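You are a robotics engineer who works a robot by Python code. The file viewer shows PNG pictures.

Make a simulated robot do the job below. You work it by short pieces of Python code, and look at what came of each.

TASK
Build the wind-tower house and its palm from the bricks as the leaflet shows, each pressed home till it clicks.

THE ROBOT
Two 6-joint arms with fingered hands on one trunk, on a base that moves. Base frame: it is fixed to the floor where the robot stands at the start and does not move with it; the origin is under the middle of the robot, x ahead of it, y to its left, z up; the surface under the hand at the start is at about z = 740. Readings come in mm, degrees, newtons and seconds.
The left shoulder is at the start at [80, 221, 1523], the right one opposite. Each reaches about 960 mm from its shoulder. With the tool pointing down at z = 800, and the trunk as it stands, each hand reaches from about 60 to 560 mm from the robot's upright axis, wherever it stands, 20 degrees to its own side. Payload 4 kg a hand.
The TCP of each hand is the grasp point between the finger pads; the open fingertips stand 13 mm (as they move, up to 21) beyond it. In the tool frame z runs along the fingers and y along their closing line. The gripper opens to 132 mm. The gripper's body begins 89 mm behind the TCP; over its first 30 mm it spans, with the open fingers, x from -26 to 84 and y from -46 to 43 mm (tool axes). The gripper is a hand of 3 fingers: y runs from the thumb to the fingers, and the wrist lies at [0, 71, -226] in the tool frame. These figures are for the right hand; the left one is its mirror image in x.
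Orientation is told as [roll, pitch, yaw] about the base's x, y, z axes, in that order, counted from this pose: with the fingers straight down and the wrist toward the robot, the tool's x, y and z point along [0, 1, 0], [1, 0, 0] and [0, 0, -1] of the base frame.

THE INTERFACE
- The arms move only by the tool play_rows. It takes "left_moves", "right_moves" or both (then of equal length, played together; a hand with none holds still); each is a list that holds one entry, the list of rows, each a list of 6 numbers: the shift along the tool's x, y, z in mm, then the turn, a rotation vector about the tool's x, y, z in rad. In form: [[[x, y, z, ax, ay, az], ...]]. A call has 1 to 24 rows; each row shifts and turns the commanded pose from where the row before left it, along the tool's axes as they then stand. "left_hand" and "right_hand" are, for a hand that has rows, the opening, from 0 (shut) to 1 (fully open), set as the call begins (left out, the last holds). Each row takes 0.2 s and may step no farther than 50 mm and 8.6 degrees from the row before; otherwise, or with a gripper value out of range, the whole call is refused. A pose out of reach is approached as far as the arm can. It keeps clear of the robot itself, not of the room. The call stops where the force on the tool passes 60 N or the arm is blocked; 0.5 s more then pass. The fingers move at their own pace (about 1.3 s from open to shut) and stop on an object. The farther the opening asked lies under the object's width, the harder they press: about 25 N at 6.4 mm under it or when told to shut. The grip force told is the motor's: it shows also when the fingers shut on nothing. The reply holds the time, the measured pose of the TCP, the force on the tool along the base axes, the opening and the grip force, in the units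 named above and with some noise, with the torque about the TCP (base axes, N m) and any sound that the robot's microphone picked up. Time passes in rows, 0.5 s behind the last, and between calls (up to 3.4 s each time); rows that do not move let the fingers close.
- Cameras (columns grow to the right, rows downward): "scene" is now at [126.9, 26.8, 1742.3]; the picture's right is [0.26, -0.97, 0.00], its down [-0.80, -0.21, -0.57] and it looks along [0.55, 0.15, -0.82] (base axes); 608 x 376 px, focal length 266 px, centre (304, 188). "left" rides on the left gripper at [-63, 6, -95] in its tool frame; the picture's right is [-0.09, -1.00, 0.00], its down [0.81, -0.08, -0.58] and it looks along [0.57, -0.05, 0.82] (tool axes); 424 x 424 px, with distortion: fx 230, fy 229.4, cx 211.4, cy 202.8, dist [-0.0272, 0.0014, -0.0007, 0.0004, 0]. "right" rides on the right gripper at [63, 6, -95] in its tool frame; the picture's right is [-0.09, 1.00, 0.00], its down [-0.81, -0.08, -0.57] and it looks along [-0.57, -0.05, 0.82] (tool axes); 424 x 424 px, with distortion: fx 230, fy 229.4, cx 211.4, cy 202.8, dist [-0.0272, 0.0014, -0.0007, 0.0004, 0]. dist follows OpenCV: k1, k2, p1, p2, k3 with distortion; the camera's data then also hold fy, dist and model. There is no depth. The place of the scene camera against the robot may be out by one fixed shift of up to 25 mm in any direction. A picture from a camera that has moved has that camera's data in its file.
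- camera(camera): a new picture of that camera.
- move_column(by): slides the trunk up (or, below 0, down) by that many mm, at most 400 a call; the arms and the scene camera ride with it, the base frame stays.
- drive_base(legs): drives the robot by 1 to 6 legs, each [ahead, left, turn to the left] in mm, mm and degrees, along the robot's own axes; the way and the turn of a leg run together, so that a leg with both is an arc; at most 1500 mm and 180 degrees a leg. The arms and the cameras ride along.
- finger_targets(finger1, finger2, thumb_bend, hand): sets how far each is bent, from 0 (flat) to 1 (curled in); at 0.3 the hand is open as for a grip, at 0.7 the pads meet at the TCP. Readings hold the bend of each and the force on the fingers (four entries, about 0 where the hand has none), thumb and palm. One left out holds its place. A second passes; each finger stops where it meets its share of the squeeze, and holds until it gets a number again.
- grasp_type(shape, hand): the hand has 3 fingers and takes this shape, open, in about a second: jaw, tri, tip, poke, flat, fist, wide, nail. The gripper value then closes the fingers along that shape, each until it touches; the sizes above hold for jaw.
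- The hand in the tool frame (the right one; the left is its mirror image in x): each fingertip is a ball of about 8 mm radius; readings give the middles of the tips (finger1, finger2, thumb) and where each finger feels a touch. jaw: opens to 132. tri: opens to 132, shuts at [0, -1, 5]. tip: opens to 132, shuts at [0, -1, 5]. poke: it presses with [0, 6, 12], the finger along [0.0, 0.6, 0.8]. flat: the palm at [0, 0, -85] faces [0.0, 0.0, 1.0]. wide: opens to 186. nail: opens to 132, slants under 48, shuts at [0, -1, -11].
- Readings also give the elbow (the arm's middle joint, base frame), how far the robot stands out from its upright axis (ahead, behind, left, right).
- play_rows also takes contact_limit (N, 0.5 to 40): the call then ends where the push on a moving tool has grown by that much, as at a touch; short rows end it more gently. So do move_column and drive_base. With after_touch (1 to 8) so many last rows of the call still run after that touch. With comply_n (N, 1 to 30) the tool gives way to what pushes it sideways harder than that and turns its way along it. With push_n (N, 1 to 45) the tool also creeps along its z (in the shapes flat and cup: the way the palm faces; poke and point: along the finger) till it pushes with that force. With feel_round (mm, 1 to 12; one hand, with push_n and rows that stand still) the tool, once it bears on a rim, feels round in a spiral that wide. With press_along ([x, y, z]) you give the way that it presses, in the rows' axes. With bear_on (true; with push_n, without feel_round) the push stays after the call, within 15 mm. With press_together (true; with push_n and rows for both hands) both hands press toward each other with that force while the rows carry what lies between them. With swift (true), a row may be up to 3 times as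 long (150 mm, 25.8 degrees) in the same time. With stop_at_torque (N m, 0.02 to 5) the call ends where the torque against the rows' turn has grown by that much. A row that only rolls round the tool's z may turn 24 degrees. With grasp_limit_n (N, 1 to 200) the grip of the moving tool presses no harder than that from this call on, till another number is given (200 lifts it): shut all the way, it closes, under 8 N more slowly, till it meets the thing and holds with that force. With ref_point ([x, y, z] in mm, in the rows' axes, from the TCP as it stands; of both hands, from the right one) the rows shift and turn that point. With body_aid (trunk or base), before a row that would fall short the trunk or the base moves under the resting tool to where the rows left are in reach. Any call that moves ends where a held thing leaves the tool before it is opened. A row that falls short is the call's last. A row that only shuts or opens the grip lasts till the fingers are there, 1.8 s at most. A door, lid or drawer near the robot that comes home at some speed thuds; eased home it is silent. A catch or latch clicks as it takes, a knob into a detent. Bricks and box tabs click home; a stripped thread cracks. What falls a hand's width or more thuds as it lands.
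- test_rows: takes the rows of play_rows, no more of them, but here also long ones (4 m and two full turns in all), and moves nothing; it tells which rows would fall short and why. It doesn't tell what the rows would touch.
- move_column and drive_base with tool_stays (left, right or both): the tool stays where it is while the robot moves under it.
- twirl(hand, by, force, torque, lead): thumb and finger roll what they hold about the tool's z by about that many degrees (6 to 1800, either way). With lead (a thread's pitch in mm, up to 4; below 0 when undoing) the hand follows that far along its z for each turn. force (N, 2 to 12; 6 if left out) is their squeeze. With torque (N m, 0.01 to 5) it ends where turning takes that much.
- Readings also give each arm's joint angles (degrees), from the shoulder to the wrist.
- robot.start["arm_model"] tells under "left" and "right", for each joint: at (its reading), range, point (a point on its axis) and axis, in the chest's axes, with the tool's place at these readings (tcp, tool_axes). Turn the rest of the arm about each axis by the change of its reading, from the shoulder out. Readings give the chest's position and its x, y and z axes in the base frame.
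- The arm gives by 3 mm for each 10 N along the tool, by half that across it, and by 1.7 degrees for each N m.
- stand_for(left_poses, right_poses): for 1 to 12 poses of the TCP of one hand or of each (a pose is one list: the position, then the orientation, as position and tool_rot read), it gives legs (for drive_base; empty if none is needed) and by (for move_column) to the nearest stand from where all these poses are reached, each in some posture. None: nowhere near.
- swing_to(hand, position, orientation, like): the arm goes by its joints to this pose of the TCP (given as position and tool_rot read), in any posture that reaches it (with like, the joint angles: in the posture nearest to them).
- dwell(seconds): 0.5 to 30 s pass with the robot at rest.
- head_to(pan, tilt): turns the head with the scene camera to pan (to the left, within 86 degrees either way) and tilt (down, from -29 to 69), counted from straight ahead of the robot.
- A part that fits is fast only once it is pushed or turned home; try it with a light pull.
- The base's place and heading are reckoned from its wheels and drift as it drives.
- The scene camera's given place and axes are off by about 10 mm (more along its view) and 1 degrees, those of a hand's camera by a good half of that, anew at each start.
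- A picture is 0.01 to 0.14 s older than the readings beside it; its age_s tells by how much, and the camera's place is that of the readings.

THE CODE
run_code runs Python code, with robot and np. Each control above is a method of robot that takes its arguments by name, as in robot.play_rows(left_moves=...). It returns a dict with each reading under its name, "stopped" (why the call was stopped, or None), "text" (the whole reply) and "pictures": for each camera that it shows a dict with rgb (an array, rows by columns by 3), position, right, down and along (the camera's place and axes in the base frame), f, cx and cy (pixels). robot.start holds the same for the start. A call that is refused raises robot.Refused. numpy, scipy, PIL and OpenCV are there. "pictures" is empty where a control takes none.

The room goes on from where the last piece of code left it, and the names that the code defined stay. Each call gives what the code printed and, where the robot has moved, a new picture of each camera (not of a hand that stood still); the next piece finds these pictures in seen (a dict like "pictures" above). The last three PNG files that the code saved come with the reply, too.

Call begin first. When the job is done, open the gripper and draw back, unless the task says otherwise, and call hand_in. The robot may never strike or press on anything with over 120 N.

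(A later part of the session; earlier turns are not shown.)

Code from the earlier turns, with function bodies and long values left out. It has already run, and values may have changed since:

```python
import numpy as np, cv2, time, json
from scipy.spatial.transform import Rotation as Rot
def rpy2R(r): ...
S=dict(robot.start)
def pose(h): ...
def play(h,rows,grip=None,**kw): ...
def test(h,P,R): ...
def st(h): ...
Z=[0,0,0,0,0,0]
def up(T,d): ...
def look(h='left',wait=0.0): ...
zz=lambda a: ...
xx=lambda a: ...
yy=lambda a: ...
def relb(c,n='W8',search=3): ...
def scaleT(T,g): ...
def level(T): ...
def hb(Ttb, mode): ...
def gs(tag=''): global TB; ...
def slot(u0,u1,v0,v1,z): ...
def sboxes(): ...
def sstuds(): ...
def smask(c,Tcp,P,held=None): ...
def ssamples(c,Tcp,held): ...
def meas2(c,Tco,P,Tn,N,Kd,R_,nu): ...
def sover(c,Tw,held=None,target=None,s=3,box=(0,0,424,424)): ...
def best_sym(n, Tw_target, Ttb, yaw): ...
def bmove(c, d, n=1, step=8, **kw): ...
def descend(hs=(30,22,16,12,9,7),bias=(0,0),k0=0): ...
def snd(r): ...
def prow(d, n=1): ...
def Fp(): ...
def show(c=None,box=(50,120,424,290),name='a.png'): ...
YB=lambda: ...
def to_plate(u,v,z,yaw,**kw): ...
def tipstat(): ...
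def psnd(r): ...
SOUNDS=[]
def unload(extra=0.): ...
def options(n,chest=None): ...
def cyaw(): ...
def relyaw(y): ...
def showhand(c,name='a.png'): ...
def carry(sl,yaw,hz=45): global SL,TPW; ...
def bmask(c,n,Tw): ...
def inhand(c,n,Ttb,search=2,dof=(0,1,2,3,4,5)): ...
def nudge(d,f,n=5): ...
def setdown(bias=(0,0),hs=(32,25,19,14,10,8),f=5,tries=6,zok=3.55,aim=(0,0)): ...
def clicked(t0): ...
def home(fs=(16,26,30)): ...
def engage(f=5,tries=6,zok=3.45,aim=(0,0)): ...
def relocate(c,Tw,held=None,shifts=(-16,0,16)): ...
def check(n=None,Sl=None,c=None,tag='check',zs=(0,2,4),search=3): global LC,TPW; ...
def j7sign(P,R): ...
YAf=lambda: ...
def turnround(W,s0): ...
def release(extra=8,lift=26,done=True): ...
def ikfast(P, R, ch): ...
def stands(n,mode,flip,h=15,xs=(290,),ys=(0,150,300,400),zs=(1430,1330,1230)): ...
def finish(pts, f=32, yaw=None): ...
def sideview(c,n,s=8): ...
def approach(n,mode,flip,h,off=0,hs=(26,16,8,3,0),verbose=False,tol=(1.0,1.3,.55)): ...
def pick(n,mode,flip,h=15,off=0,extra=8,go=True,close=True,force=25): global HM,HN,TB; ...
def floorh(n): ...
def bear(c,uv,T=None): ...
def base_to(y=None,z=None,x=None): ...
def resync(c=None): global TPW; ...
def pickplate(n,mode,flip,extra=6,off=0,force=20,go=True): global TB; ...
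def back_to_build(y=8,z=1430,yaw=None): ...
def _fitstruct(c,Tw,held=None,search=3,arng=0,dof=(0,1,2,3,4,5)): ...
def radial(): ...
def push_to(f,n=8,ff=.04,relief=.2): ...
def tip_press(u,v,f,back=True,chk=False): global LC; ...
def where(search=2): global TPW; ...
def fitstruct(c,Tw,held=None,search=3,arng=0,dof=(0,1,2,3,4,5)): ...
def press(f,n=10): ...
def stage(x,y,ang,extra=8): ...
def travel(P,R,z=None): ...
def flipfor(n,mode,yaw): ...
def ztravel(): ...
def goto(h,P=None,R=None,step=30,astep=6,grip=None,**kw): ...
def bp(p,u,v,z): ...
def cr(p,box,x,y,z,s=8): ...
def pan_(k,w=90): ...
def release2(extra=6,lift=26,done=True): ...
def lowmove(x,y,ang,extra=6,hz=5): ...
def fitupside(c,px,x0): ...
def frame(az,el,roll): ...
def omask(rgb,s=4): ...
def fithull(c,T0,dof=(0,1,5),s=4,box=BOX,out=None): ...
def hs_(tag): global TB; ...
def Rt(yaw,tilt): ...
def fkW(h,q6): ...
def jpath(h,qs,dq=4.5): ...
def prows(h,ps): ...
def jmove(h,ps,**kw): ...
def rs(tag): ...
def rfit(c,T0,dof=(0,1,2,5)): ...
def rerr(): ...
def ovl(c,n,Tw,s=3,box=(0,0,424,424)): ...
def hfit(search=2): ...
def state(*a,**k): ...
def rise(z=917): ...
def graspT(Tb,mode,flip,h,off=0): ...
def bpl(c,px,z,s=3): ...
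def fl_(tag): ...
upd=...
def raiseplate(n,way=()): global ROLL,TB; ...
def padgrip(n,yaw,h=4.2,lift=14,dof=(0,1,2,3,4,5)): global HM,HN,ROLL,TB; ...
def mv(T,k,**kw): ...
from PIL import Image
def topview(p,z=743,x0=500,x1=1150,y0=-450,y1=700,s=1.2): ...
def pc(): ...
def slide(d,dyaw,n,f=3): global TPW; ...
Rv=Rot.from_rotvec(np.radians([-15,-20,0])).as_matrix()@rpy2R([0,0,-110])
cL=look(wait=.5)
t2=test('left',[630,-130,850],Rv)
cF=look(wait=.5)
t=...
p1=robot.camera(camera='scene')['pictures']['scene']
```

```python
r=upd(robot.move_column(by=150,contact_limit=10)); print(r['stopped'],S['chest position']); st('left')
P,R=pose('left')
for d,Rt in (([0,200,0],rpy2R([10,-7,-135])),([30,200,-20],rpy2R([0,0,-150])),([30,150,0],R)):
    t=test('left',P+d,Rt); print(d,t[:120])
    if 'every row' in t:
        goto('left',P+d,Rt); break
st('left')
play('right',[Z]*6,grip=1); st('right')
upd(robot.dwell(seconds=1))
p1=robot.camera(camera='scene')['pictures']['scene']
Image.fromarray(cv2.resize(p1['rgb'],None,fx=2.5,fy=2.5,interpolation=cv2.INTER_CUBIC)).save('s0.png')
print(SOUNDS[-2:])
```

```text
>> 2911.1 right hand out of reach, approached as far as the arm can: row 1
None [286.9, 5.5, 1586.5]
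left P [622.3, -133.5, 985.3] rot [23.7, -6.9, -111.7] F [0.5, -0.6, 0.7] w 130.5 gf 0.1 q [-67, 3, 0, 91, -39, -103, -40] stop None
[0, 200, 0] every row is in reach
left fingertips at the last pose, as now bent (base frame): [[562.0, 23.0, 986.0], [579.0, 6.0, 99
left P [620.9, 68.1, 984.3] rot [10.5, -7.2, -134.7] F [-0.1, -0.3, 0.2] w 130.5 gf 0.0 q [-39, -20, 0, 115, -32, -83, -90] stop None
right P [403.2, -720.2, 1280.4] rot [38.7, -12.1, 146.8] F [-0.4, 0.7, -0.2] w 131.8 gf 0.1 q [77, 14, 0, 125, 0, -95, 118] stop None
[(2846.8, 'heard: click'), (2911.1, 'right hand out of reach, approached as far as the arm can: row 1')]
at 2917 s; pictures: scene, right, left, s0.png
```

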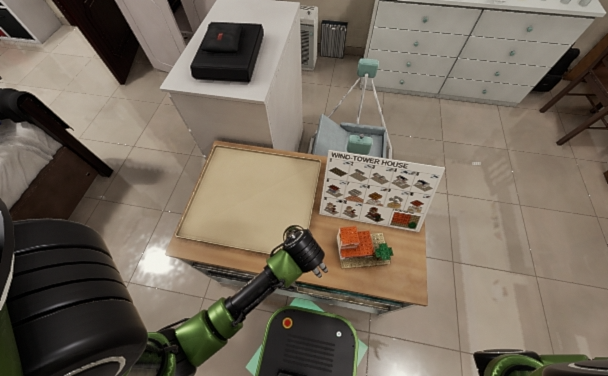

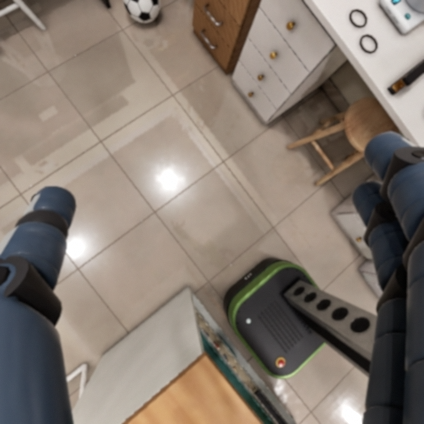

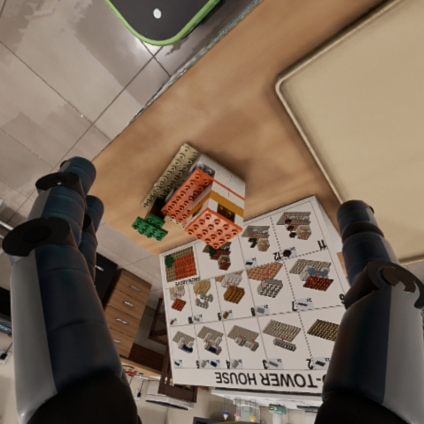

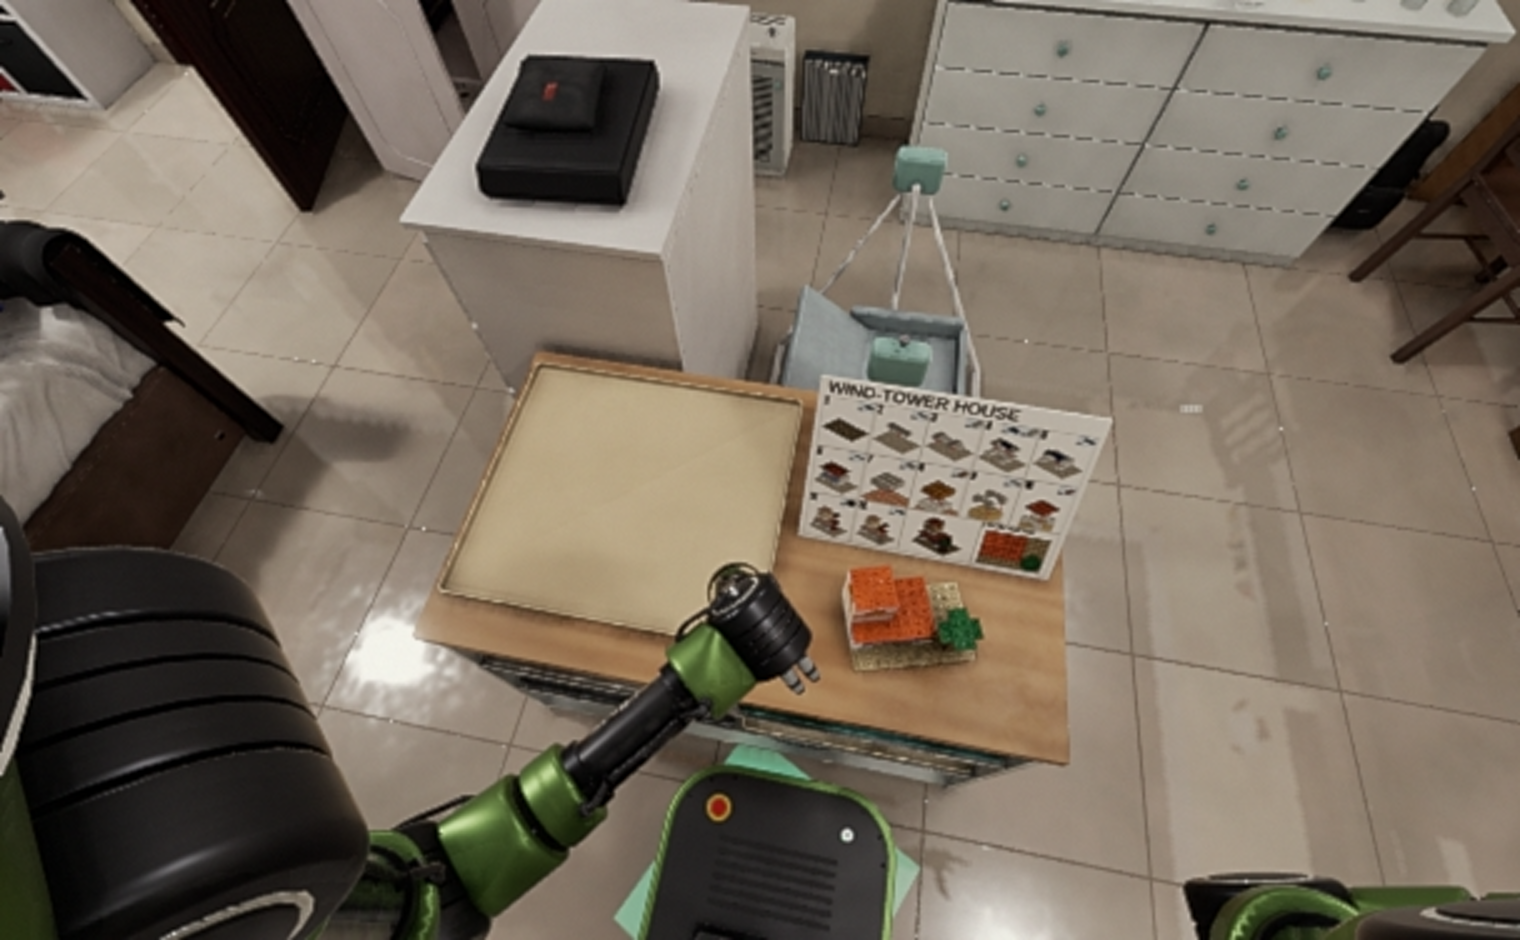

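Request:
hand_in()

```text
Handed in.
```

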